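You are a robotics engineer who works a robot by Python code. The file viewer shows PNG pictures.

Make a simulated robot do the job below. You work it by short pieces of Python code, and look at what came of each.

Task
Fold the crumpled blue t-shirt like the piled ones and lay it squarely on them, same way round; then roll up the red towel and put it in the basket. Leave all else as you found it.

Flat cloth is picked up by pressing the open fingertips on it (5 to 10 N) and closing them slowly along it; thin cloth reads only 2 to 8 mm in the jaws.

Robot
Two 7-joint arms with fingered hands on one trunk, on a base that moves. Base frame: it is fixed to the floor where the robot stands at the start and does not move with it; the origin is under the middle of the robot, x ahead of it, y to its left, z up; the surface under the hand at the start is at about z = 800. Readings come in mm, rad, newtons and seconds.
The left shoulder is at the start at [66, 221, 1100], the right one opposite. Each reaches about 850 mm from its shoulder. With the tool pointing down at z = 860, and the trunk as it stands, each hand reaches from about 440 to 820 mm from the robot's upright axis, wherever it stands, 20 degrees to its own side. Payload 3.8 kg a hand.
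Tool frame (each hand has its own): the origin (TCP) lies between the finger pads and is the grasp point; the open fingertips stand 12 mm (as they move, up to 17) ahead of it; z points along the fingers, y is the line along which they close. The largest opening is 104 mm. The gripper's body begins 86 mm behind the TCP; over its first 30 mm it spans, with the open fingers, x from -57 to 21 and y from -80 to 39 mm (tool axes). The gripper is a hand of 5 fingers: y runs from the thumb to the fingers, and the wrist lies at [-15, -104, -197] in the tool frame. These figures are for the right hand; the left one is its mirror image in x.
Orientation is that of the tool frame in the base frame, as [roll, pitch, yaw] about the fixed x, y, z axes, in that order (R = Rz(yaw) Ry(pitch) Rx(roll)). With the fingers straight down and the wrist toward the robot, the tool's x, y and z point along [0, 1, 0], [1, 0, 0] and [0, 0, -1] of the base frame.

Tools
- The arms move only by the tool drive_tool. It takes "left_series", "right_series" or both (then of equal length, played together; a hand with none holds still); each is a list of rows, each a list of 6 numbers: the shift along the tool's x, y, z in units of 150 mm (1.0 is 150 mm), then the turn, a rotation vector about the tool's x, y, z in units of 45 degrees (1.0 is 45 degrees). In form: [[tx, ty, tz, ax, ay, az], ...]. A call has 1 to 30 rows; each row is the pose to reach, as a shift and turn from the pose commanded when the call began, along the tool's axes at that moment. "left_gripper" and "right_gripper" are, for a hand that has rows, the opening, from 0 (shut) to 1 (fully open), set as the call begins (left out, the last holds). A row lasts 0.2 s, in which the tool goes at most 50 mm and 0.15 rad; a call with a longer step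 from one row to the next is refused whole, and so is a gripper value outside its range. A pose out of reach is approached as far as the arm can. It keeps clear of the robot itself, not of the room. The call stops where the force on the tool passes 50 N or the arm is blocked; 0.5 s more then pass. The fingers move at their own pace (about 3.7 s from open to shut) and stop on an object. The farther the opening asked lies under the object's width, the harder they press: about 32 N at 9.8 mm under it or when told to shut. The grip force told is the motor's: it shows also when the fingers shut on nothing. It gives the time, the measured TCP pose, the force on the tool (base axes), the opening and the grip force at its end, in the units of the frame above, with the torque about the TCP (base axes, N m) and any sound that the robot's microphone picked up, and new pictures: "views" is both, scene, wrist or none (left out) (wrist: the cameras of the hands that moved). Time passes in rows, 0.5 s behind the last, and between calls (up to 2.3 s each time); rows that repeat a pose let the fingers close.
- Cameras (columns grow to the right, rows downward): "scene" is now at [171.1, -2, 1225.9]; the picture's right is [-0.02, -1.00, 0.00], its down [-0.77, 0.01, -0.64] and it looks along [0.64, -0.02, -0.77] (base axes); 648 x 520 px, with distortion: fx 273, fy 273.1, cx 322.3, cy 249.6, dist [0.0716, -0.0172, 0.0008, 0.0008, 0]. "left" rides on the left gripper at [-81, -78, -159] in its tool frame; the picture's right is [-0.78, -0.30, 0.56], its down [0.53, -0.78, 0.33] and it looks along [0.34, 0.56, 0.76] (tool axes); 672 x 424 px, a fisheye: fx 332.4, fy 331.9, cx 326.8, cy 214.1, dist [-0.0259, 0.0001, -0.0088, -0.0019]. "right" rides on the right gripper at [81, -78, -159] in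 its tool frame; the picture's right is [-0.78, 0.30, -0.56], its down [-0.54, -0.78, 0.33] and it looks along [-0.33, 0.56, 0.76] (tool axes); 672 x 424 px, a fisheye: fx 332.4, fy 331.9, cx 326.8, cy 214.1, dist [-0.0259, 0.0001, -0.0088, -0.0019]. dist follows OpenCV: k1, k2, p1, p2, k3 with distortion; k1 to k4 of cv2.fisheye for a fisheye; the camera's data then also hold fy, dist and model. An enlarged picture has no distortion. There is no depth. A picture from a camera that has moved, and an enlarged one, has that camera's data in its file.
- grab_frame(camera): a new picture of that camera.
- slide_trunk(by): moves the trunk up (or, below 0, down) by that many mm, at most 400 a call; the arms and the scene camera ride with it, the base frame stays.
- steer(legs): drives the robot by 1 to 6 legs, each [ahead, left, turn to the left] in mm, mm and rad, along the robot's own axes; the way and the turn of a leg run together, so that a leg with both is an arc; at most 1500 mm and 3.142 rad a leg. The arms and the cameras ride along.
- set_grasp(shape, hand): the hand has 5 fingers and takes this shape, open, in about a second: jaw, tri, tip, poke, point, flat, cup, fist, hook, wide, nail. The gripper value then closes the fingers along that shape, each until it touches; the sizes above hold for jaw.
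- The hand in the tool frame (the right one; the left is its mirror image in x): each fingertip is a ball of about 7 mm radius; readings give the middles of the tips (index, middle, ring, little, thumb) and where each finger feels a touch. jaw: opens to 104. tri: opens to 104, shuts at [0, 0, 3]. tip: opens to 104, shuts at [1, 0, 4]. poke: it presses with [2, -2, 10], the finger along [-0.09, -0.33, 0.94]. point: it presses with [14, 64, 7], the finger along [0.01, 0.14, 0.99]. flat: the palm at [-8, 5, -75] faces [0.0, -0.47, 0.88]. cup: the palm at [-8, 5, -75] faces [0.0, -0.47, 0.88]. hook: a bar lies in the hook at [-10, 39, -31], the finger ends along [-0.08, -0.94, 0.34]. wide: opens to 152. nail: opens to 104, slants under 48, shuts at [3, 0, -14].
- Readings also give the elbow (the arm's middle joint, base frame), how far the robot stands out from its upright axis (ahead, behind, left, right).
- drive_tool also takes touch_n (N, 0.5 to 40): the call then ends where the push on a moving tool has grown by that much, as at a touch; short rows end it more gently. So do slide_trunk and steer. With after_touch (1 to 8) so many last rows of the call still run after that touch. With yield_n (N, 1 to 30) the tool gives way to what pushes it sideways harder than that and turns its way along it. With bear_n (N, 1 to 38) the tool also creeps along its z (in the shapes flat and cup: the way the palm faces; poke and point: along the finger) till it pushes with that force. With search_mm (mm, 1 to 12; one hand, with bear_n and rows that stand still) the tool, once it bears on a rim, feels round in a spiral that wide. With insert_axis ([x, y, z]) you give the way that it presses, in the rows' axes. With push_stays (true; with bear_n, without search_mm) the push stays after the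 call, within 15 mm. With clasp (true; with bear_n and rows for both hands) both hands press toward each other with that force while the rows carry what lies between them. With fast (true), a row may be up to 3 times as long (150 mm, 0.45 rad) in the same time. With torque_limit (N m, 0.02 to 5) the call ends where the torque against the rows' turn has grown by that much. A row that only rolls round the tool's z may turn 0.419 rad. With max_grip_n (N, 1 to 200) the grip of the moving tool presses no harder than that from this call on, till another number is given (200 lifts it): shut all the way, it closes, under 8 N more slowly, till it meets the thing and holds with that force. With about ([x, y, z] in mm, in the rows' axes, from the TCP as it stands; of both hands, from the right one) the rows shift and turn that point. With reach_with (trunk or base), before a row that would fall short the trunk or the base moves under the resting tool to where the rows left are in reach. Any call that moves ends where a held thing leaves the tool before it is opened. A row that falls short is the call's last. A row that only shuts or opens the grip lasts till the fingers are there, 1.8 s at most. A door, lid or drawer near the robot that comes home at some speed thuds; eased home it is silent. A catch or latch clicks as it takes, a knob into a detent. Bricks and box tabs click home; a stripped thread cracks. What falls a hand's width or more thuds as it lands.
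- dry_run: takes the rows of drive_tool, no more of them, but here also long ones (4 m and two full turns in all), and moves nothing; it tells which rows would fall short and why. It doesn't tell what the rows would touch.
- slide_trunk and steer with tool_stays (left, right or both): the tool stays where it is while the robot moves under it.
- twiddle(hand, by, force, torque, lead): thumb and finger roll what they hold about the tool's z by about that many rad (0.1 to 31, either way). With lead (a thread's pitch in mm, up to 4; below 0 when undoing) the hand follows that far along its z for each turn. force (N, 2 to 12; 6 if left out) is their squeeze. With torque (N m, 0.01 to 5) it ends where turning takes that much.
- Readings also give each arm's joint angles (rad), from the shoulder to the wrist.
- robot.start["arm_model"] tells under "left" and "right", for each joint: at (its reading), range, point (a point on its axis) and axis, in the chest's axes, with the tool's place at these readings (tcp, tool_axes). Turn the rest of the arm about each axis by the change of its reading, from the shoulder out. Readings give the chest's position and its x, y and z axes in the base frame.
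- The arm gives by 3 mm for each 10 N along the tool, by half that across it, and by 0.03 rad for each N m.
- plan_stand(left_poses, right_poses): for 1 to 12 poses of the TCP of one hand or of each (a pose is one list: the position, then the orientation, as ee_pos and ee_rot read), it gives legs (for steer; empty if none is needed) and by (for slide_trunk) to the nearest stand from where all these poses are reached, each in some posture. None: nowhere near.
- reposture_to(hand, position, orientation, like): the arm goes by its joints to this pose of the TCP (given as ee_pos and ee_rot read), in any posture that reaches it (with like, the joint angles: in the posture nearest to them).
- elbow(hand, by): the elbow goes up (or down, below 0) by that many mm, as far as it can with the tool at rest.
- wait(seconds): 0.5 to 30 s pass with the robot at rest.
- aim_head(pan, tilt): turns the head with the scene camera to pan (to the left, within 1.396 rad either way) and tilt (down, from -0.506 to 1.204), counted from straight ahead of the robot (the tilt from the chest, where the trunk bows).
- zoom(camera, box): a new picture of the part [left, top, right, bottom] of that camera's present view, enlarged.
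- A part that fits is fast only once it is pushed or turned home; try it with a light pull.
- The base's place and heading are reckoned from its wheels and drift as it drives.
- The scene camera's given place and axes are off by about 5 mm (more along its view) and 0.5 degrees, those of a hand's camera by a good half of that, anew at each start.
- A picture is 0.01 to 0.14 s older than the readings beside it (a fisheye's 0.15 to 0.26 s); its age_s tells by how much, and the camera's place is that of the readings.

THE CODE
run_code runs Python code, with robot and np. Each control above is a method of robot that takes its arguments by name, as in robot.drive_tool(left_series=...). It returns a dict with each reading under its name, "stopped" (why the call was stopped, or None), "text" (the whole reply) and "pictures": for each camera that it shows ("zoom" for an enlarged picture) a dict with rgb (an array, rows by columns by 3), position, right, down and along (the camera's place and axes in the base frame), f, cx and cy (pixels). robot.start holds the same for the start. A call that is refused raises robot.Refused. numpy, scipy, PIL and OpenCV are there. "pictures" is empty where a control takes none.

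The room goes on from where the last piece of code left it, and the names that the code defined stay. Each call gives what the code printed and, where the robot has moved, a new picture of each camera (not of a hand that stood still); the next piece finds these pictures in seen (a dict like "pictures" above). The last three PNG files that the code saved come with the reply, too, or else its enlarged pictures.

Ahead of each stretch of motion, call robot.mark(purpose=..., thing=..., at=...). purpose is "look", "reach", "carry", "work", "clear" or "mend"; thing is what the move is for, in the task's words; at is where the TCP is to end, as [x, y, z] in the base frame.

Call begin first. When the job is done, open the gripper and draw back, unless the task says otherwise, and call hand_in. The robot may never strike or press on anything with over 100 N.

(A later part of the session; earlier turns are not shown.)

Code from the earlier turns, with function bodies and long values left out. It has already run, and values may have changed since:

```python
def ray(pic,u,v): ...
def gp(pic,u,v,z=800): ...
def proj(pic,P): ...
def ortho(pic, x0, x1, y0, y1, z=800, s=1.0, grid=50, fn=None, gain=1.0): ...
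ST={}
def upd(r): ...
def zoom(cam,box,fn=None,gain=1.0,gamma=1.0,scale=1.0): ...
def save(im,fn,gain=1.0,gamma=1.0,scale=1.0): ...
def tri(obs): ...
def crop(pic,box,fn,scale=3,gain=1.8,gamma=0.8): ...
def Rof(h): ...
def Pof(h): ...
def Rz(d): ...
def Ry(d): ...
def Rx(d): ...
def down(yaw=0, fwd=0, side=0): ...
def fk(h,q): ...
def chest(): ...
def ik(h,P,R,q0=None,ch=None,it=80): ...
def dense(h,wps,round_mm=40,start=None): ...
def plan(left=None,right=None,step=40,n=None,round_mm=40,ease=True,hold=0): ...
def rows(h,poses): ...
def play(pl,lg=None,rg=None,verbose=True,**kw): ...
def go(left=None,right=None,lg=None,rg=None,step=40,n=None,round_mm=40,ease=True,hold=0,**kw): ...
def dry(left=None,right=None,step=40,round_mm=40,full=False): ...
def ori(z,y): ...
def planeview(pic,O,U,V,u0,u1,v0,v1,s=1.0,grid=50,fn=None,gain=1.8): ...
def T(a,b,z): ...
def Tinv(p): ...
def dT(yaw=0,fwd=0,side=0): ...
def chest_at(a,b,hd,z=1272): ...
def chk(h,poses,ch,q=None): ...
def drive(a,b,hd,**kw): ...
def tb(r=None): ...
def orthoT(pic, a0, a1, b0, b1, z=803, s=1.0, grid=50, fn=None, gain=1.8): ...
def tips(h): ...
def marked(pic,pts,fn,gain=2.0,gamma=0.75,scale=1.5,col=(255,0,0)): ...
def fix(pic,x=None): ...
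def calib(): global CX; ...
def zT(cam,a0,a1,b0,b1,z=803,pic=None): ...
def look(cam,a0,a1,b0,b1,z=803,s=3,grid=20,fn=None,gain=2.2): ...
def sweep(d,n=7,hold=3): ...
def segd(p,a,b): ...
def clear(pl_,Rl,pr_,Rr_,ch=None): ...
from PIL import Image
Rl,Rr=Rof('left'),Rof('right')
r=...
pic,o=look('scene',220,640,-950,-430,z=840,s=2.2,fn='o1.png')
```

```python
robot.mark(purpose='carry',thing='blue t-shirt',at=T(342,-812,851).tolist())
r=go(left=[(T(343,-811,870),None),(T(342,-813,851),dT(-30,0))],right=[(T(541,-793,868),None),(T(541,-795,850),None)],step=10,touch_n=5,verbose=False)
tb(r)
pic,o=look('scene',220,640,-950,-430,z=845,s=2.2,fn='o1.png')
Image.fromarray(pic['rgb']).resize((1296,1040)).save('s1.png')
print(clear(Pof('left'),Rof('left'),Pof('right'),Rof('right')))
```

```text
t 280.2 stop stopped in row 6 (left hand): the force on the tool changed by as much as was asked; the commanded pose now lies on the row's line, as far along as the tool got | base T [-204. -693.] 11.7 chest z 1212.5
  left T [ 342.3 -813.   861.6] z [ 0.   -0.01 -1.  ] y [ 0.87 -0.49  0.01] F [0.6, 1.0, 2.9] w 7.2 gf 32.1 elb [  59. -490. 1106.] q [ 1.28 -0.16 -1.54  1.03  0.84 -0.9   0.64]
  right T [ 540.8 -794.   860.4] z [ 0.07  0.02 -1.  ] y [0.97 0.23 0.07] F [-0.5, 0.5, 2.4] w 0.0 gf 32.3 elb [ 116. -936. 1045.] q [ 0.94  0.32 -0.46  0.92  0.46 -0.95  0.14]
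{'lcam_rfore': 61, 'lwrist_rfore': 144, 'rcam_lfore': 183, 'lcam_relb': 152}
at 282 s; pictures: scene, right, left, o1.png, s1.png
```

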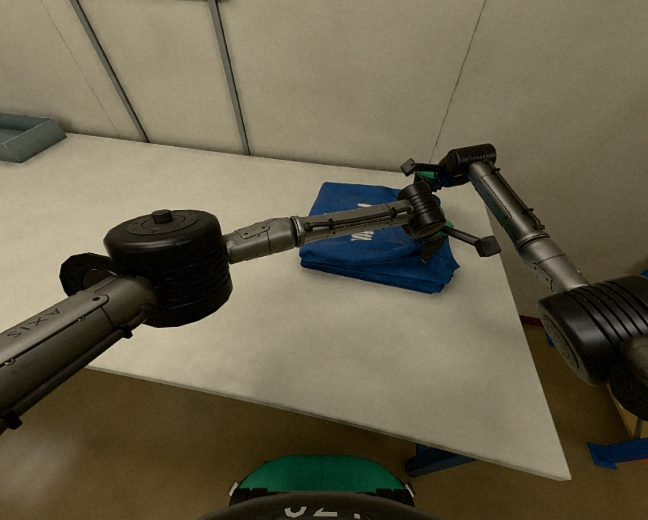

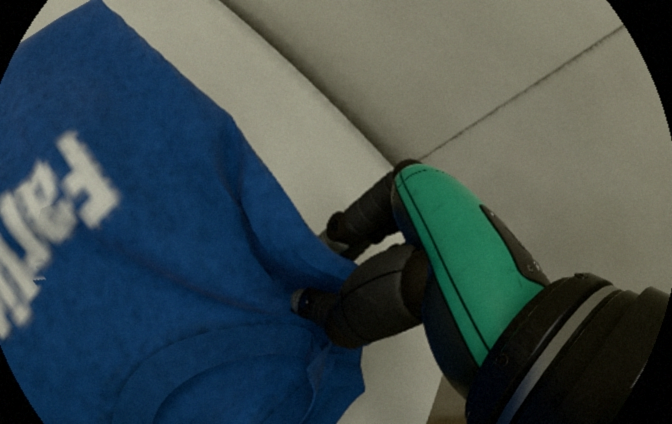

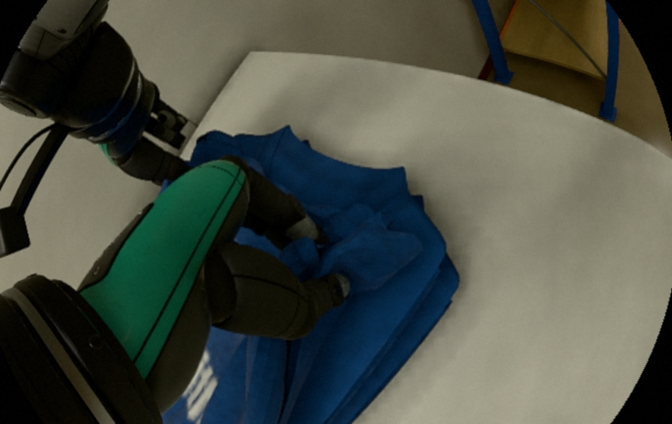

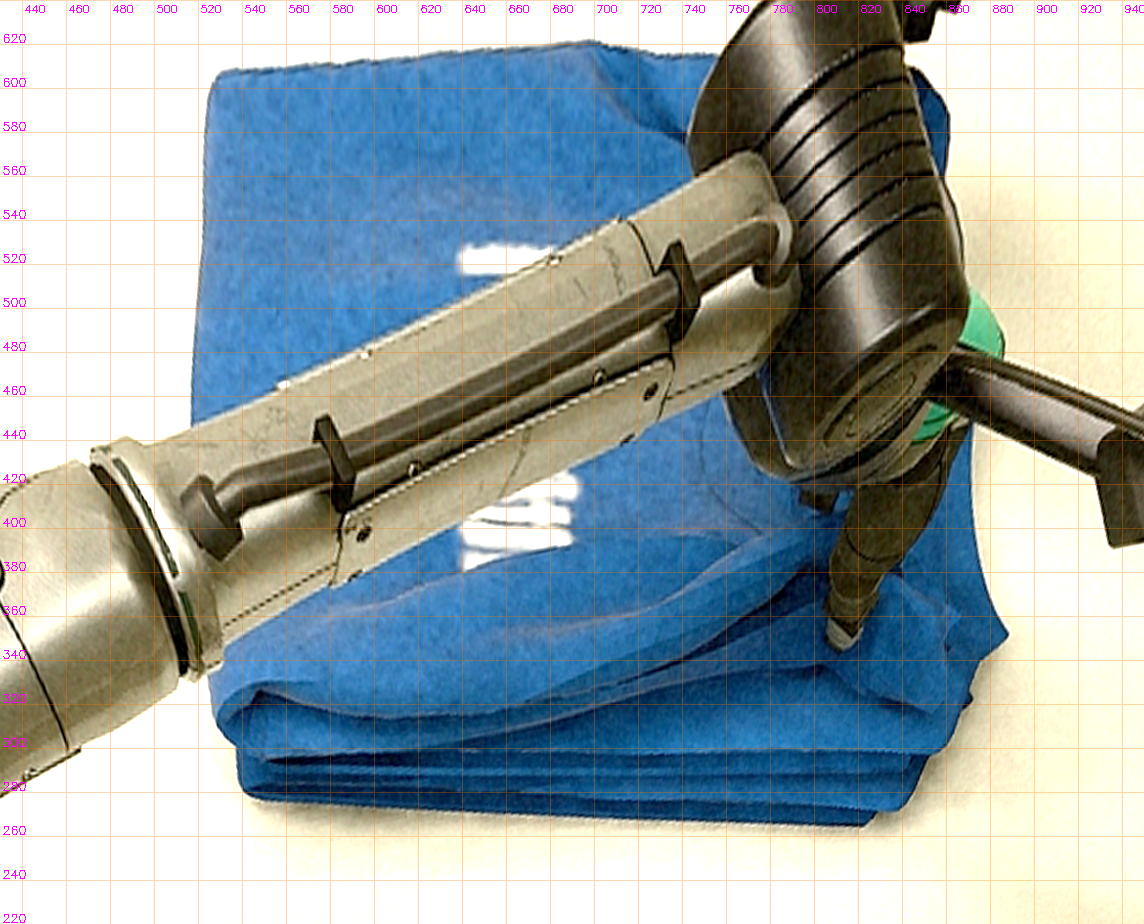

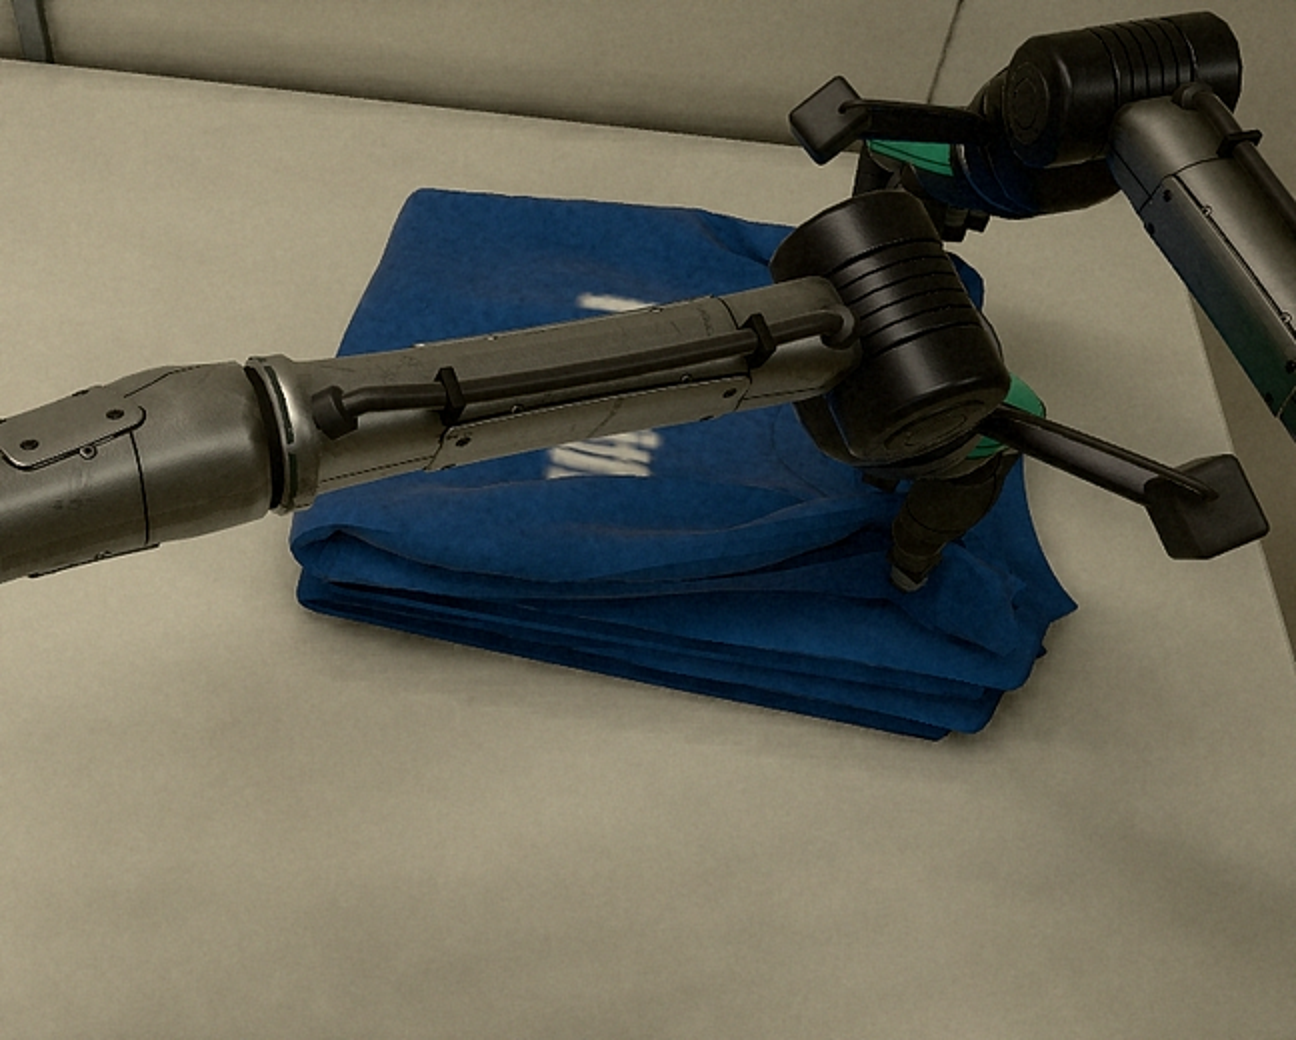

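```python
print(ST['time'],Tinv(Pof('left')),Tinv(Pof('right')))
robot.mark(purpose='clear',thing='blue t-shirt',at=T(300,-740,990).tolist())
pl,pr=Pof('left'),Pof('right'); Rl,Rr=Rof('left'),Rof('right')
up=np.array([0,0,1.])
r=go(left=[(pl-Rl[:,1]*16+up*4,None)],right=[(pr+Rr[:,1]*17+up*4,None)],lg=0.42,rg=0.42,n=8,ease=False,verbose=False)
tb(r)
pl,pr=Pof('left'),Pof('right')
r=go(left=[(pl+up*65,None)],right=[(pr+up*65,None)],step=18,verbose=False)
tb(r)
pic,o=look('scene',220,640,-950,-430,z=855,s=2.2,fn='o1.png')
Image.fromarray(pic['rgb']).resize((1296,1040)).save('s1.png')
```

```text
280.2 [ 342.322552   -813.04767412  861.6       ] [ 540.76818442 -794.02792188  860.4       ]
t 284.4 stop None | base T [-204. -693.] 11.7 chest z 1212.6
  left T [ 328.7 -805.6  864.5] z [ 0. -0. -1.] y [ 0.87 -0.5   0.  ] F [0.5, -0.2, 0.1] w 44.8 gf 0.0 elb [  59. -472. 1104.] q [ 1.27 -0.09 -1.54  1.15  0.81 -0.93  0.68]
  right T [ 557.  -791.4  863.7] z [ 0.07  0.02 -1.  ] y [0.97 0.24 0.07] F [-0.3, 0.2, 0.2] w 35.0 gf 0.8 elb [ 127. -921. 1063.] q [ 1.02  0.28 -0.46  0.78  0.47 -0.9   0.09]
t 286.0 stop None | base T [-204. -693.] 11.7 chest z 1212.5
  left T [ 328.7 -805.4  929.2] z [ 0. -0. -1.] y [ 0.87 -0.5   0.  ] F [0.1, -0.1, -0.3] w 44.8 gf 0.1 elb [  68. -463. 1133.] q [ 1.38 -0.07 -1.49  1.24  0.89 -1.04  0.68]
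  right T [ 557.6 -791.6  929.3] z [ 0.07  0.02 -1.  ] y [0.97 0.24 0.07] F [0.1, 0.0, -0.2] w 42.2 gf 0.1 elb [ 134. -930. 1075.] q [ 1.06  0.31 -0.45  0.91  0.48 -1.07  0.12]
at 286 s; pictures: scene, right, left, o1.png, s1.png
```

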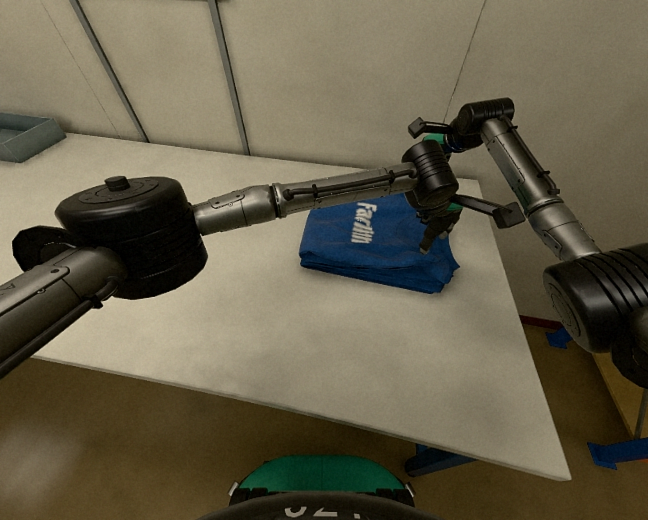

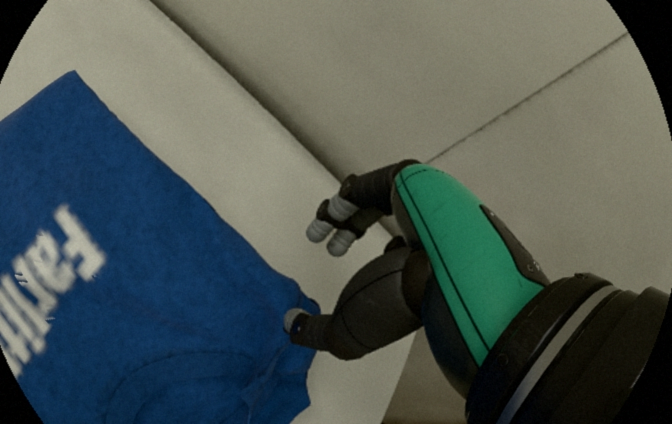

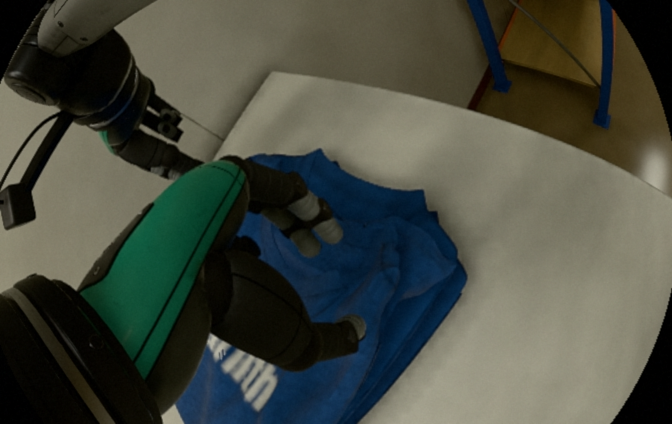

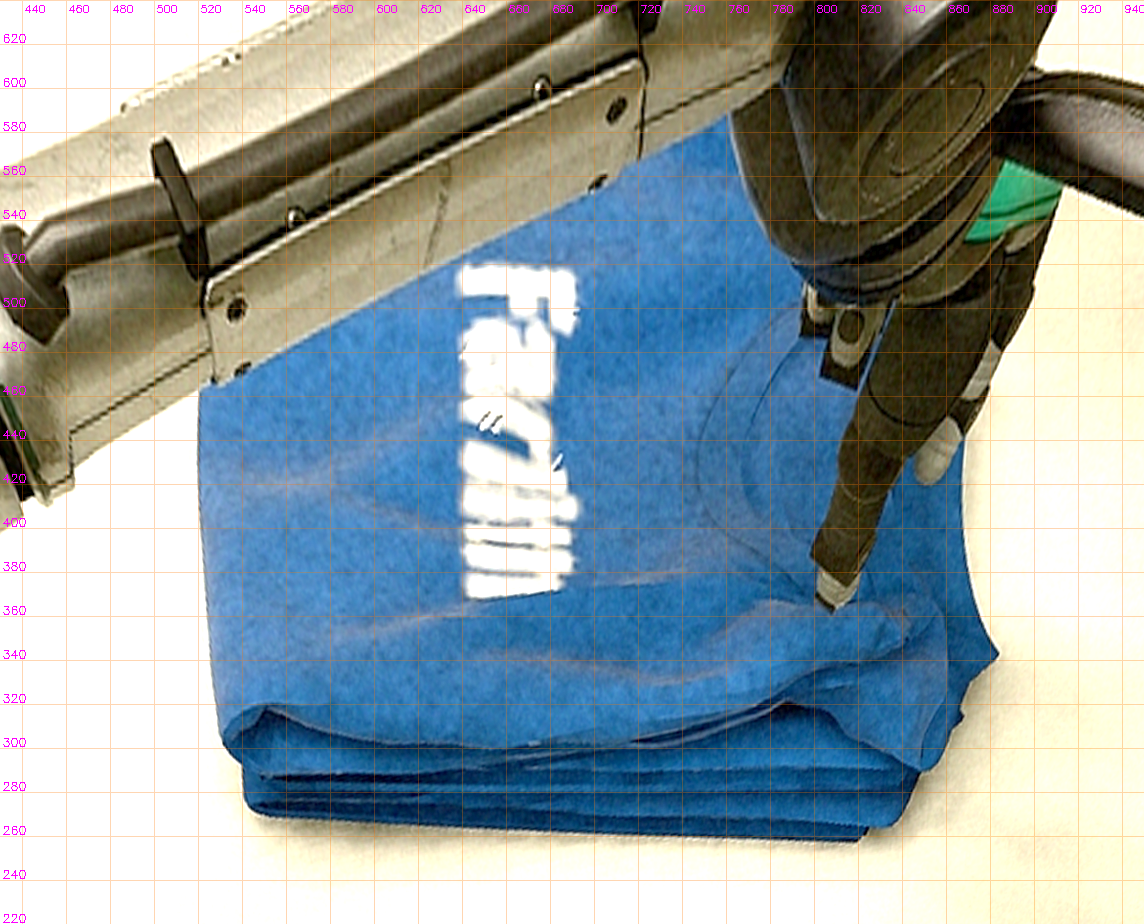

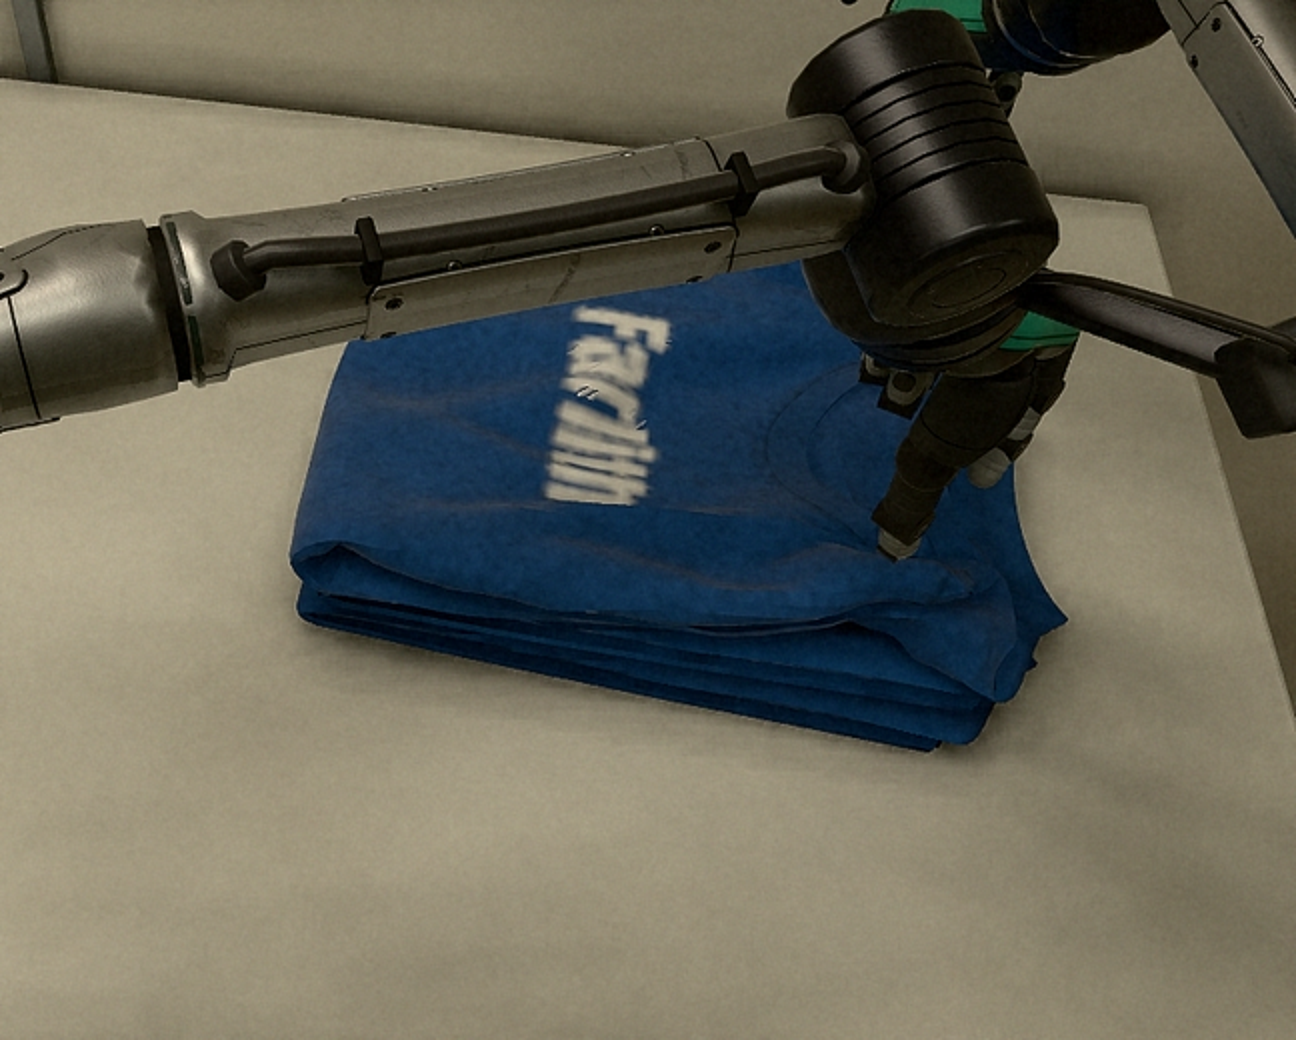

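```python
robot.mark(purpose='clear',thing='blue t-shirt',at=T(290,-450,980).tolist())
wl=[(T(310,-700,975),dT(-20,0)),(T(290,-450,980),dT(-10,0))]
wr=[(T(520,-830,975),dT(14,2)),(T(340,-900,985),dT(12,0))]
d=dry(wl,wr,40); print(d['text'][:200] if isinstance(d,dict) else d)
r=go(left=wl,right=wr,step=40,verbose=False); tb(r)
pic,o=look('scene',220,640,-950,-430,z=860,s=2.2,fn='o1.png')
Image.fromarray(pic['rgb']).resize((1296,1040)).save('s1.png')
```

```text
dry 12 rows: every row is in reach
left fingertips at the last pose, as now bent (base frame): [[623.0, -846.0, 977.0], [625.0, -828.0, 977.0], [591.0, -808.0, 1036.0], [591.0, -797.0, 1043.0], [565.0, -830.0, 978.0]]
right fingertips at the last pose, as now bent (base frame): [[696.0, -1263.0, 981.0], [700.0, -1280.0, 981.0], [671.0, -1305.0, 1040.0], [672.0, -1316.0, 1047.0], [642.0, -1287.0, 982.0]]
every row is in reach
left fingertips at the last pose, as now bent (base frame): [[623.0, -846.0, 977.0], [625.0, -828.0, 977.0], [591.0, -808.0, 1036.0], [591.0, -797.0, 1043.0], [565.0, -830.0, 978
t 288.9 stop None | base T [-204. -693.] 11.7 chest z 1213.1
  left T [ 288.4 -449.7  980.3] z [-0. -0. -1.] y [ 0.98 -0.17 -0.  ] F [0.0, -0.4, 0.0] w 44.8 gf 0.0 elb [ -74. -217. 1168.] q [ 1.4   0.94 -1.37  1.9   1.06 -1.08  0.65]
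  right T [ 340.  -898.5  985.1] z [ 0. -0. -1.] y [0.98 0.21 0.  ] F [0.2, -0.1, -0.1] w 42.6 gf 0.0 elb [-1.000e+00 -1.090e+03  1.021e+03] q [ 0.36  0.8  -0.04  2.07  0.71 -1.54  0.38]
at 289 s; pictures: scene, right, left, o1.png, s1.png
```

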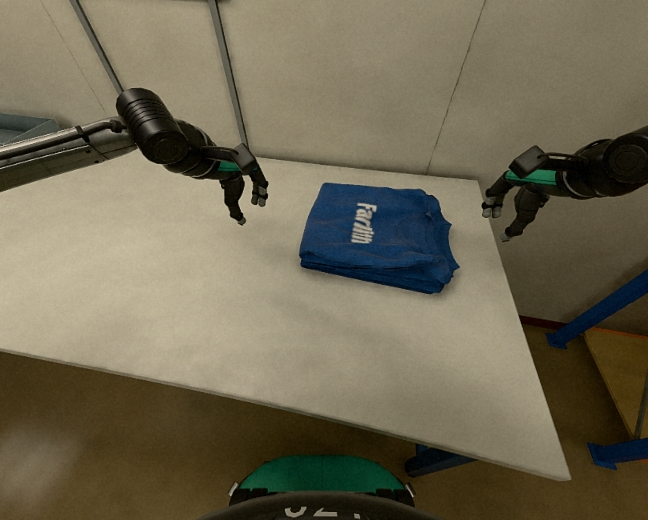

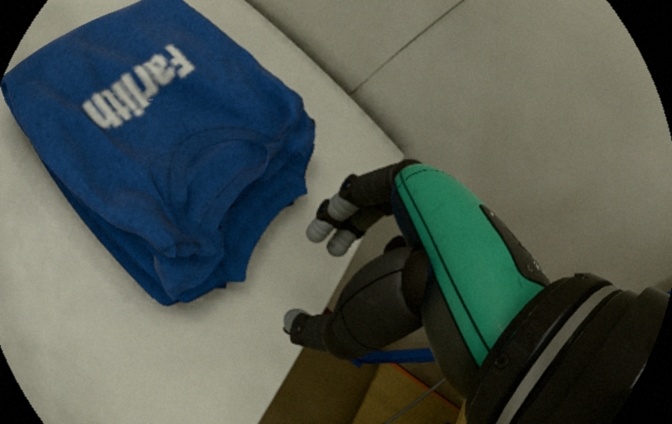

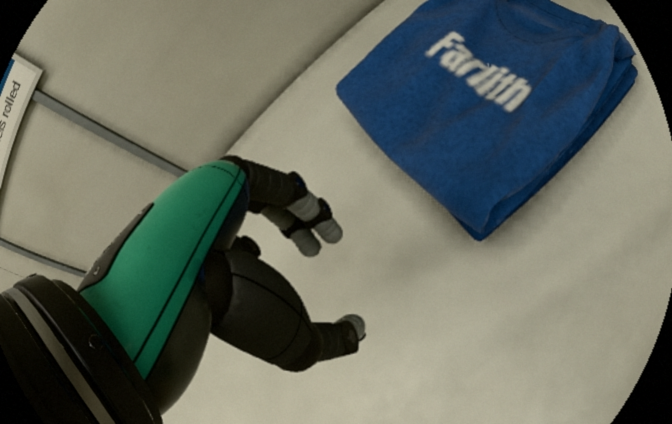

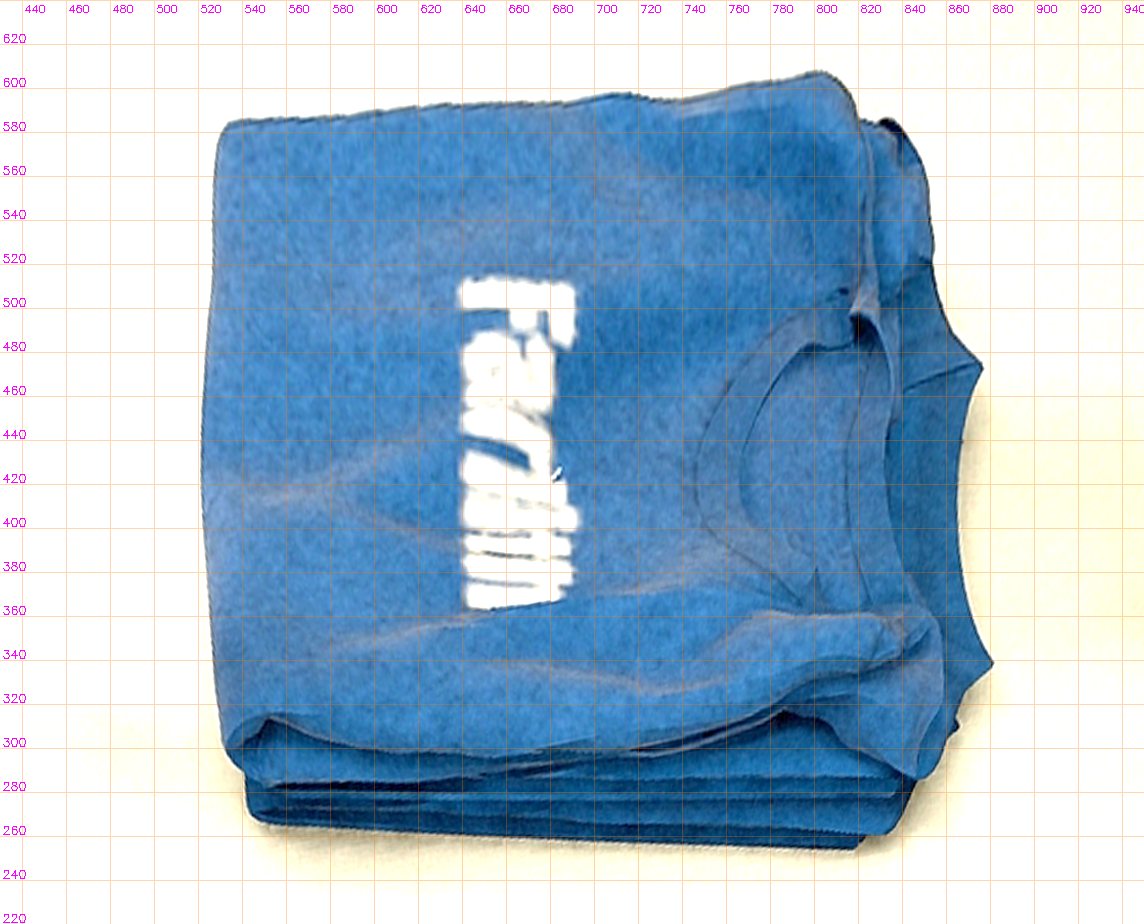

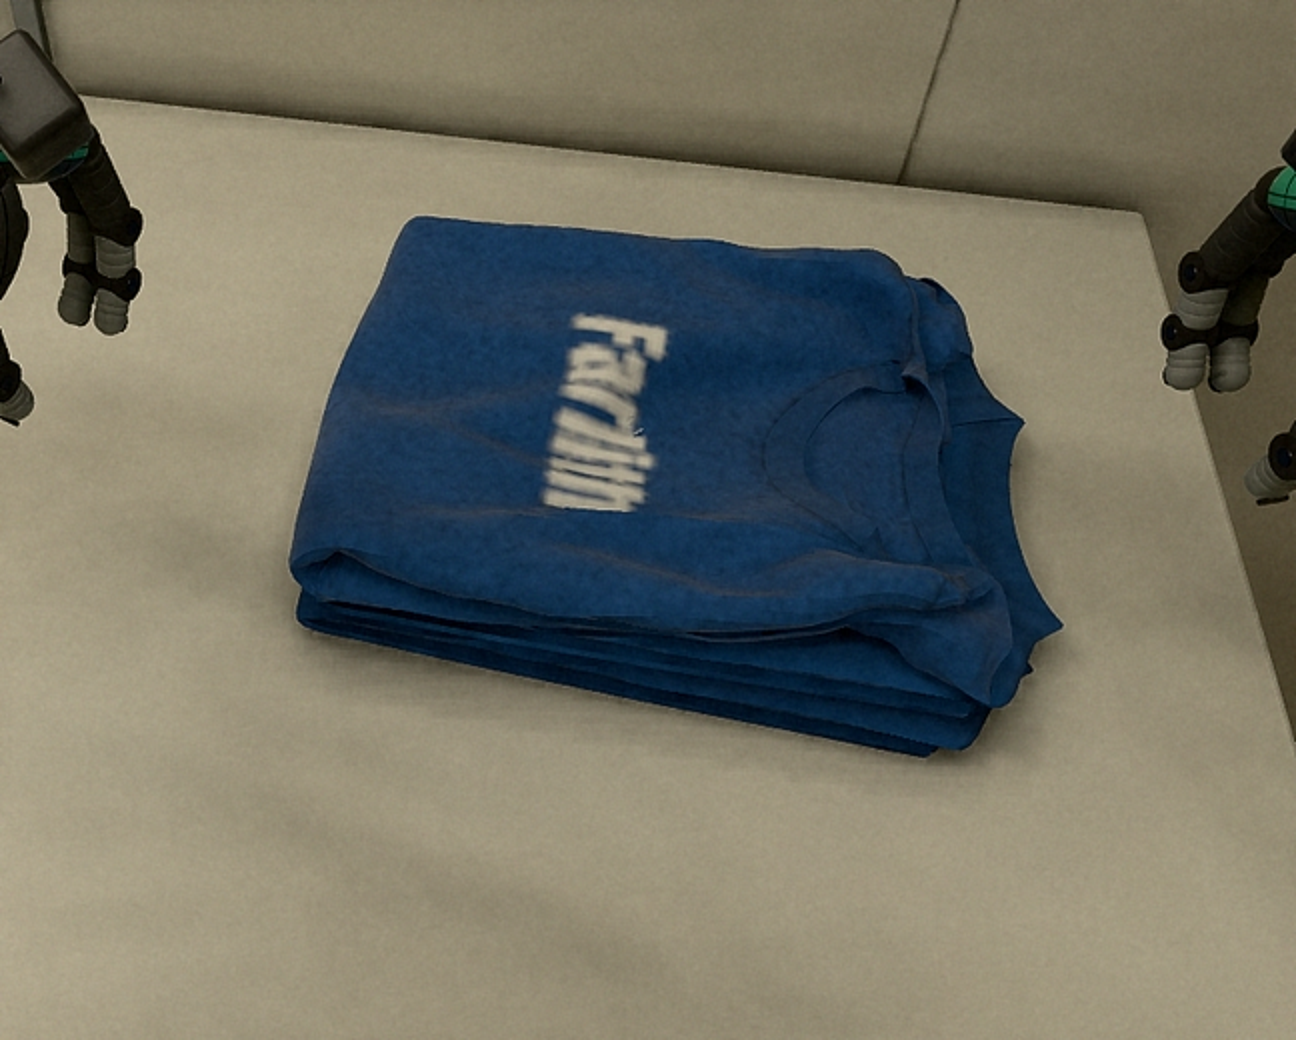

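```python
zr=zoom('right',[40,90,340,330],'zr.png',gain=2.6,gamma=0.9,scale=1.5)
zs=zoom('scene',[370,215,470,300],'zs.png',gain=2.6,gamma=0.9,scale=1.5)
zl=zoom('left',[430,0,660,200],'zl.png',gain=2.6,gamma=0.9,scale=1.5)
print(zr['rgb'].shape,zs['rgb'].shape,zl['rgb'].shape)
```

```text
(672, 672, 3) (520, 648, 3) (672, 672, 3)
at 289 s; pictures: zr.png, zs.png, zl.png
```

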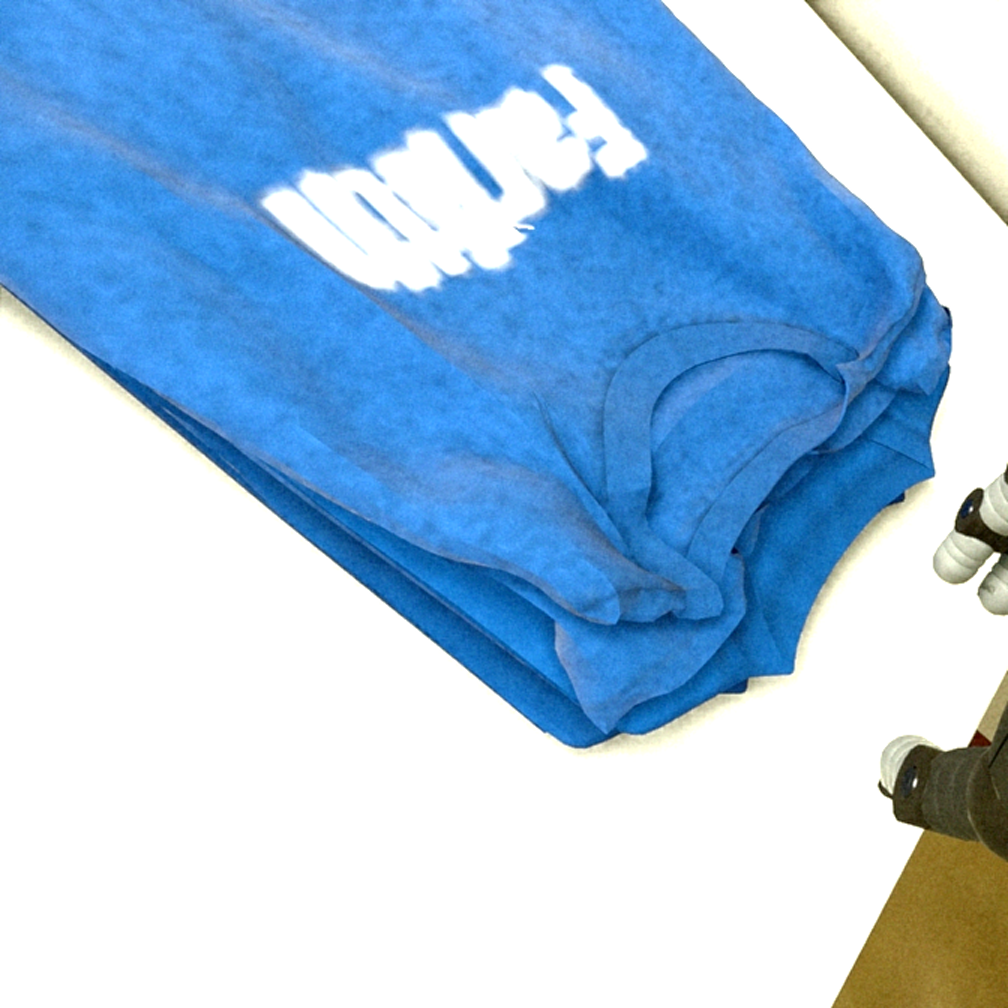

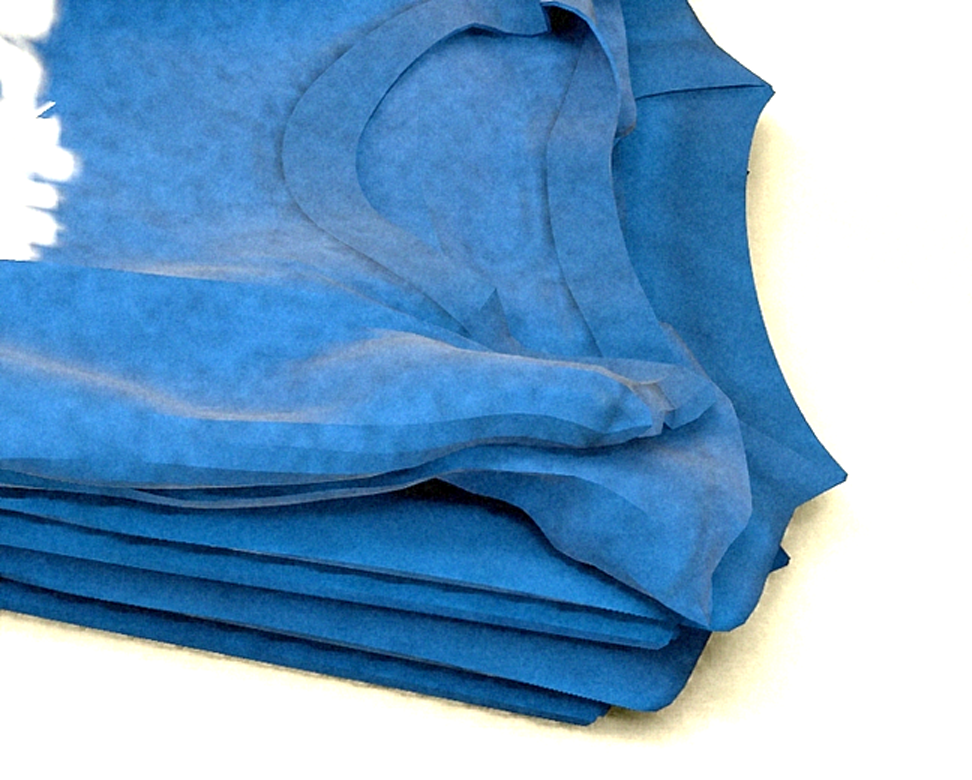

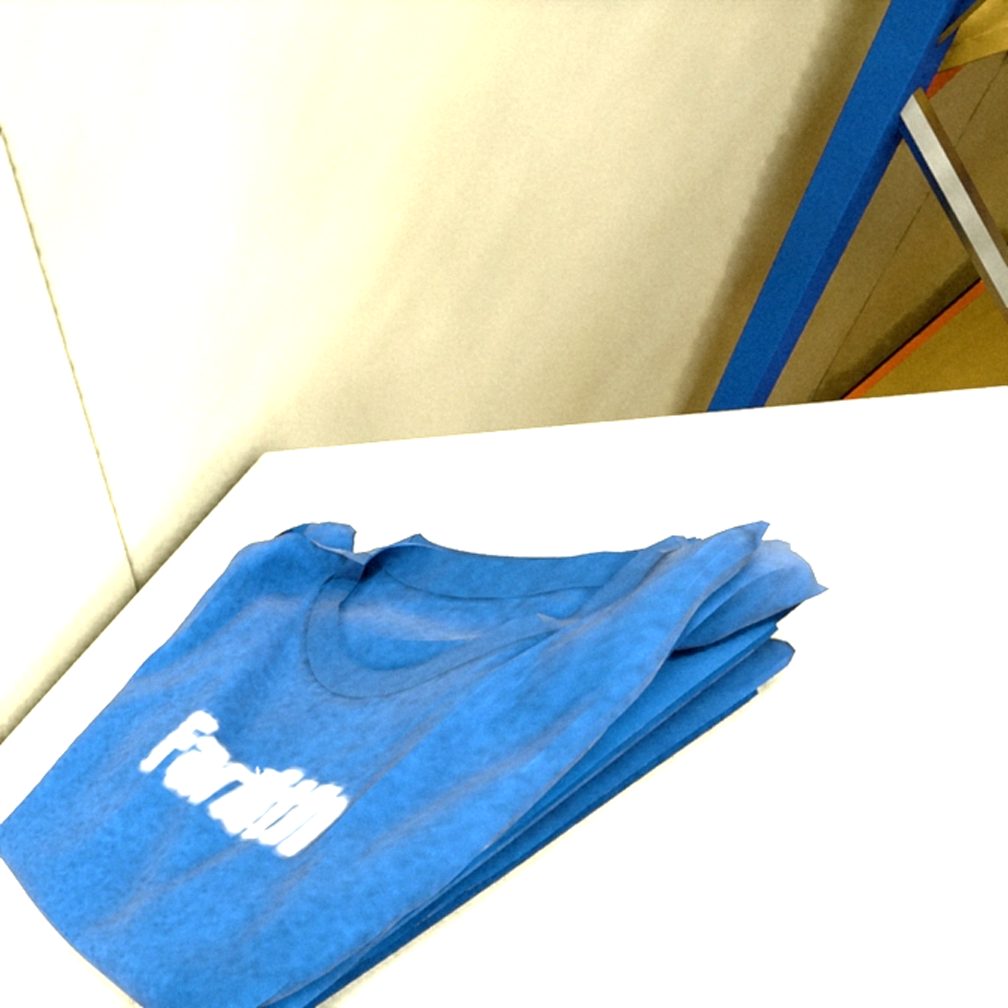

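```python
zsf=fix(zs)
def t3(name,obs):
    res=tri([(p,u/1.5,v/1.5) for p,u,v in obs])
    P=res[0] if isinstance(res,tuple) else res
    print(name,np.round(Tinv(P),0),res[1:] if isinstance(res,tuple) else '')
t3('shoulder tip',[(zr,617,618),(zsf,655,425),(zl,767,523)])
t3('hem corner',[(zr,606,733),(zsf,710,628),(zl,828,589)])
t3('collar front',[(zr,660,390),(zsf,358,170),(zl,385,668)])
t3('collar far',[(zr,840,368),(zsf,545,5),(zl,358,560)])
t3('pile collar tip near',[(zr,793,673),(zsf,847,478)])
t3('pile collar tip far',[(zr,934,476),(zsf,773,92),(zl,418,535)])
t3('pile shoulder',[(zr,640,735),(zsf,735,628)])
t3('ridge',[(zr,480,470),(zsf,390,340)])
pr_,o=look('right',250,620,-920,-490,z=865,s=2.4,fn='o2.png')
pl_,o=look('left',250,620,-920,-490,z=865,s=2.4,fn='o3.png')
```

```text
shoulder tip [ 315. -826.  890.] (array([3.7, 1.6, 4.7]),)
hem corner [ 294. -850.  847.] (array([3.8, 1.7, 4.8]),)
collar front [ 413. -768.  858.] (array([3.1, 5.2, 2.9]),)
collar far [ 476. -813.  874.] (array([1.4, 2.1, 0.9]),)
pile collar tip near [ 365. -894.  830.] (array([1.3, 1.3]),)
pile collar tip far [ 502. -889.  829.] (array([0.6, 3.7, 4.3]),)
pile shoulder [ 306. -861.  836.] (array([0.9, 0.9]),)
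ridge [ 325. -767.  897.] (array([0.8, 0.8]),)
at 289 s; pictures: o2.png, o3.png
```

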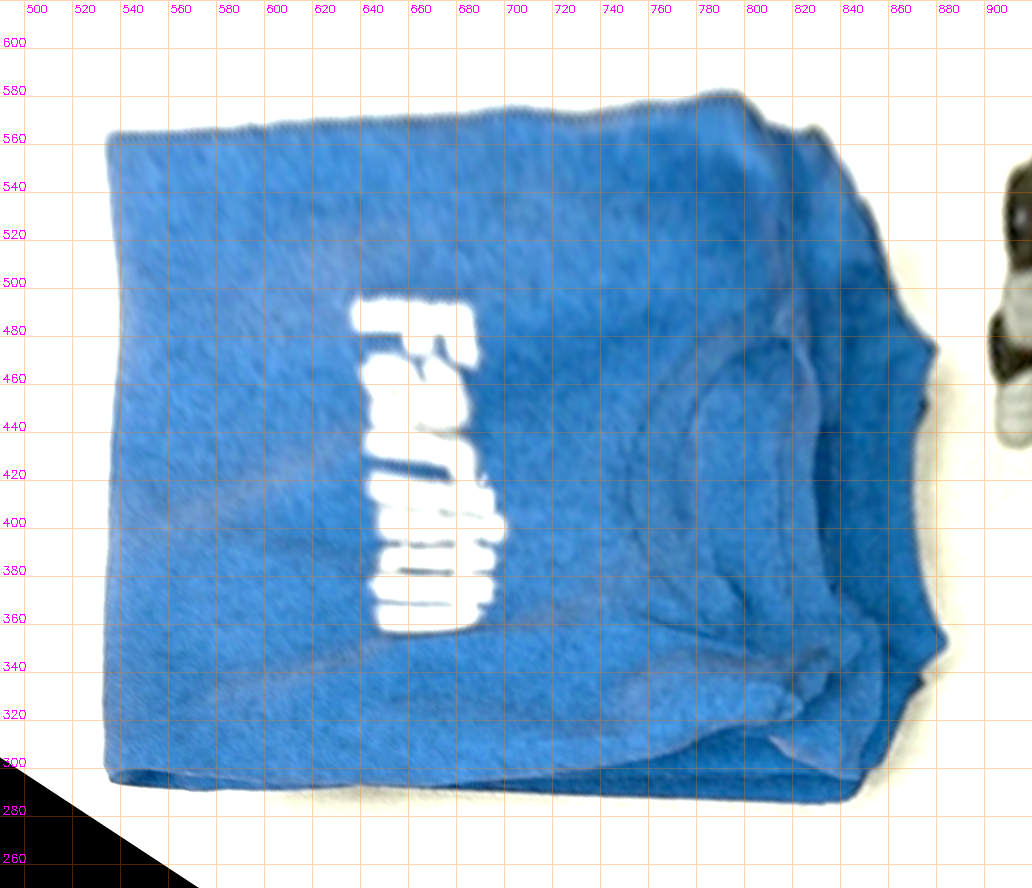

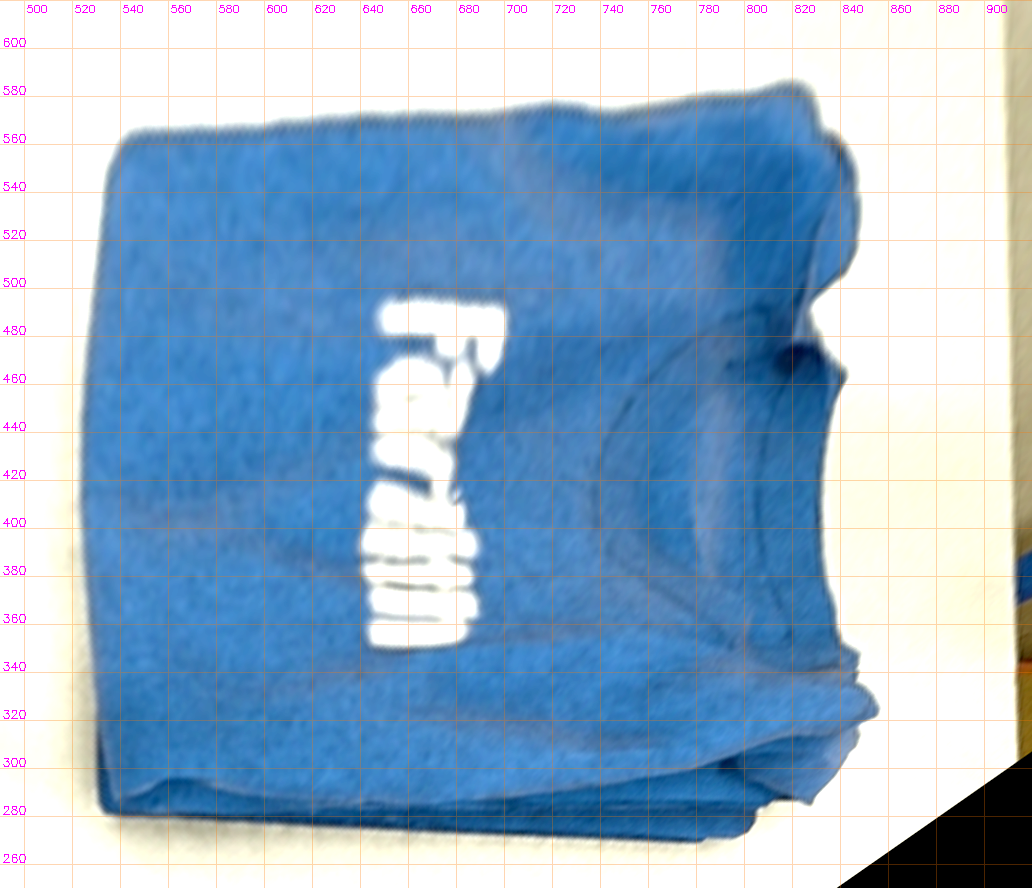

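```python
wl=[(T(335,-680,965),dT(-25,0)),(T(346,-783,935),dT(-30,0)),(T(346,-783,905),dT(-30,0))]
wr=[(T(500,-810,970),dT(14,0)),(T(528,-768,935),dT(14,0)),(T(528,-768,905),dT(14,0))]
pl=plan(wl,wr,40)
print([clear(a[0],a[1],b[0],b[1])['lcam_rfore'] for a,b in zip(pl['left'],pl['right'])])
d=dry(wl,wr,40)
if 'every row is in reach' in d['text'] and min(clear(a[0],a[1],b[0],b[1])['lcam_rfore'] for a,b in zip(pl['left'],pl['right']))>56:
    robot.mark(purpose='reach',thing='blue t-shirt',at=T(346,-783,864).tolist())
    r=play(pl,verbose=False); tb(r)
    r=go(left=[(T(346,-783,862),None)],right=[(T(528,-768,862),None)],step=8,touch_n=3,verbose=False); tb(r)
    r=robot.wait(seconds=0.5) if False else r
    zs=zoom('scene',[290,170,480,310],'zs.png',gain=2.4,gamma=0.9,scale=2)
    print(ST.get('left_touch'),ST.get('right_touch'))
```

```text
[406, 374, 335, 299, 267, 237, 203, 167, 128, 95, 76, 74]
dry 12 rows: every row is in reach
left fingertips at the last pose, as now bent (base frame): [[694.0, -1183.0, 900.0], [702.0, -1167.0, 900.0], [677.0, -1137.0, 959.0], [681.0, -1127.0, 967.0], [645.0, -1149.0, 901.0]]
right fingertips at the last pose, as now bent (base frame): [[876.0, -1121.0, 900.0], [880.0, -1138.0, 900.0], [852.0, -1164.0, 959.0], [853.0, -1175.0, 966.0], [822.0, -1147.0, 901.0]]
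t 291.7 stop None | base T [-204. -693.] 11.7 chest z 1212.7
  left T [ 348.1 -783.3  904.4] z [ 0.    0.01 -1.  ] y [ 0.87 -0.5  -0.  ] F [0.3, -0.1, 0.2] w 44.8 gf 0.0 elb [  67. -457. 1130.] q [ 1.37 -0.05 -1.53  1.16  0.93 -0.96  0.61]
  right T [ 527.3 -767.6  903.9] z [-0.01  0.   -1.  ] y [ 0.97  0.24 -0.01] F [0.1, -0.1, 0.0] w 42.6 gf 0.1 elb [ 126. -926. 1061.] q [ 1.01  0.3  -0.49  0.98  0.46 -1.14  0.2 ]
t 294.1 stop None | base T [-204. -693.] 11.7 chest z 1212.7
  left T [ 345.4 -782.9  861.6] z [ 0.    0.01 -1.  ] y [ 0.87 -0.5  -0.  ] F [0.0, -0.1, 0.5] w 44.8 gf 0.1 elb [  61. -463. 1110.] q [ 1.3  -0.06 -1.56  1.11  0.88 -0.89  0.61]
  right T [ 527.7 -768.7  862.7] z [-0.01  0.   -1.  ] y [ 0.97  0.24 -0.01] F [0.7, 0.2, 0.3] w 42.6 gf 0.0 elb [ 122. -921. 1053.] q [ 0.98  0.28 -0.5   0.9   0.45 -1.04  0.18]
[None, None, None, None, [-2.4, -42.4, 11.9]] [[13.6, 38.4, 11.6], [-13.5, 35.8, 12.5], None, None, None]
at 294 s; pictures: scene, right, left, zs.png
```

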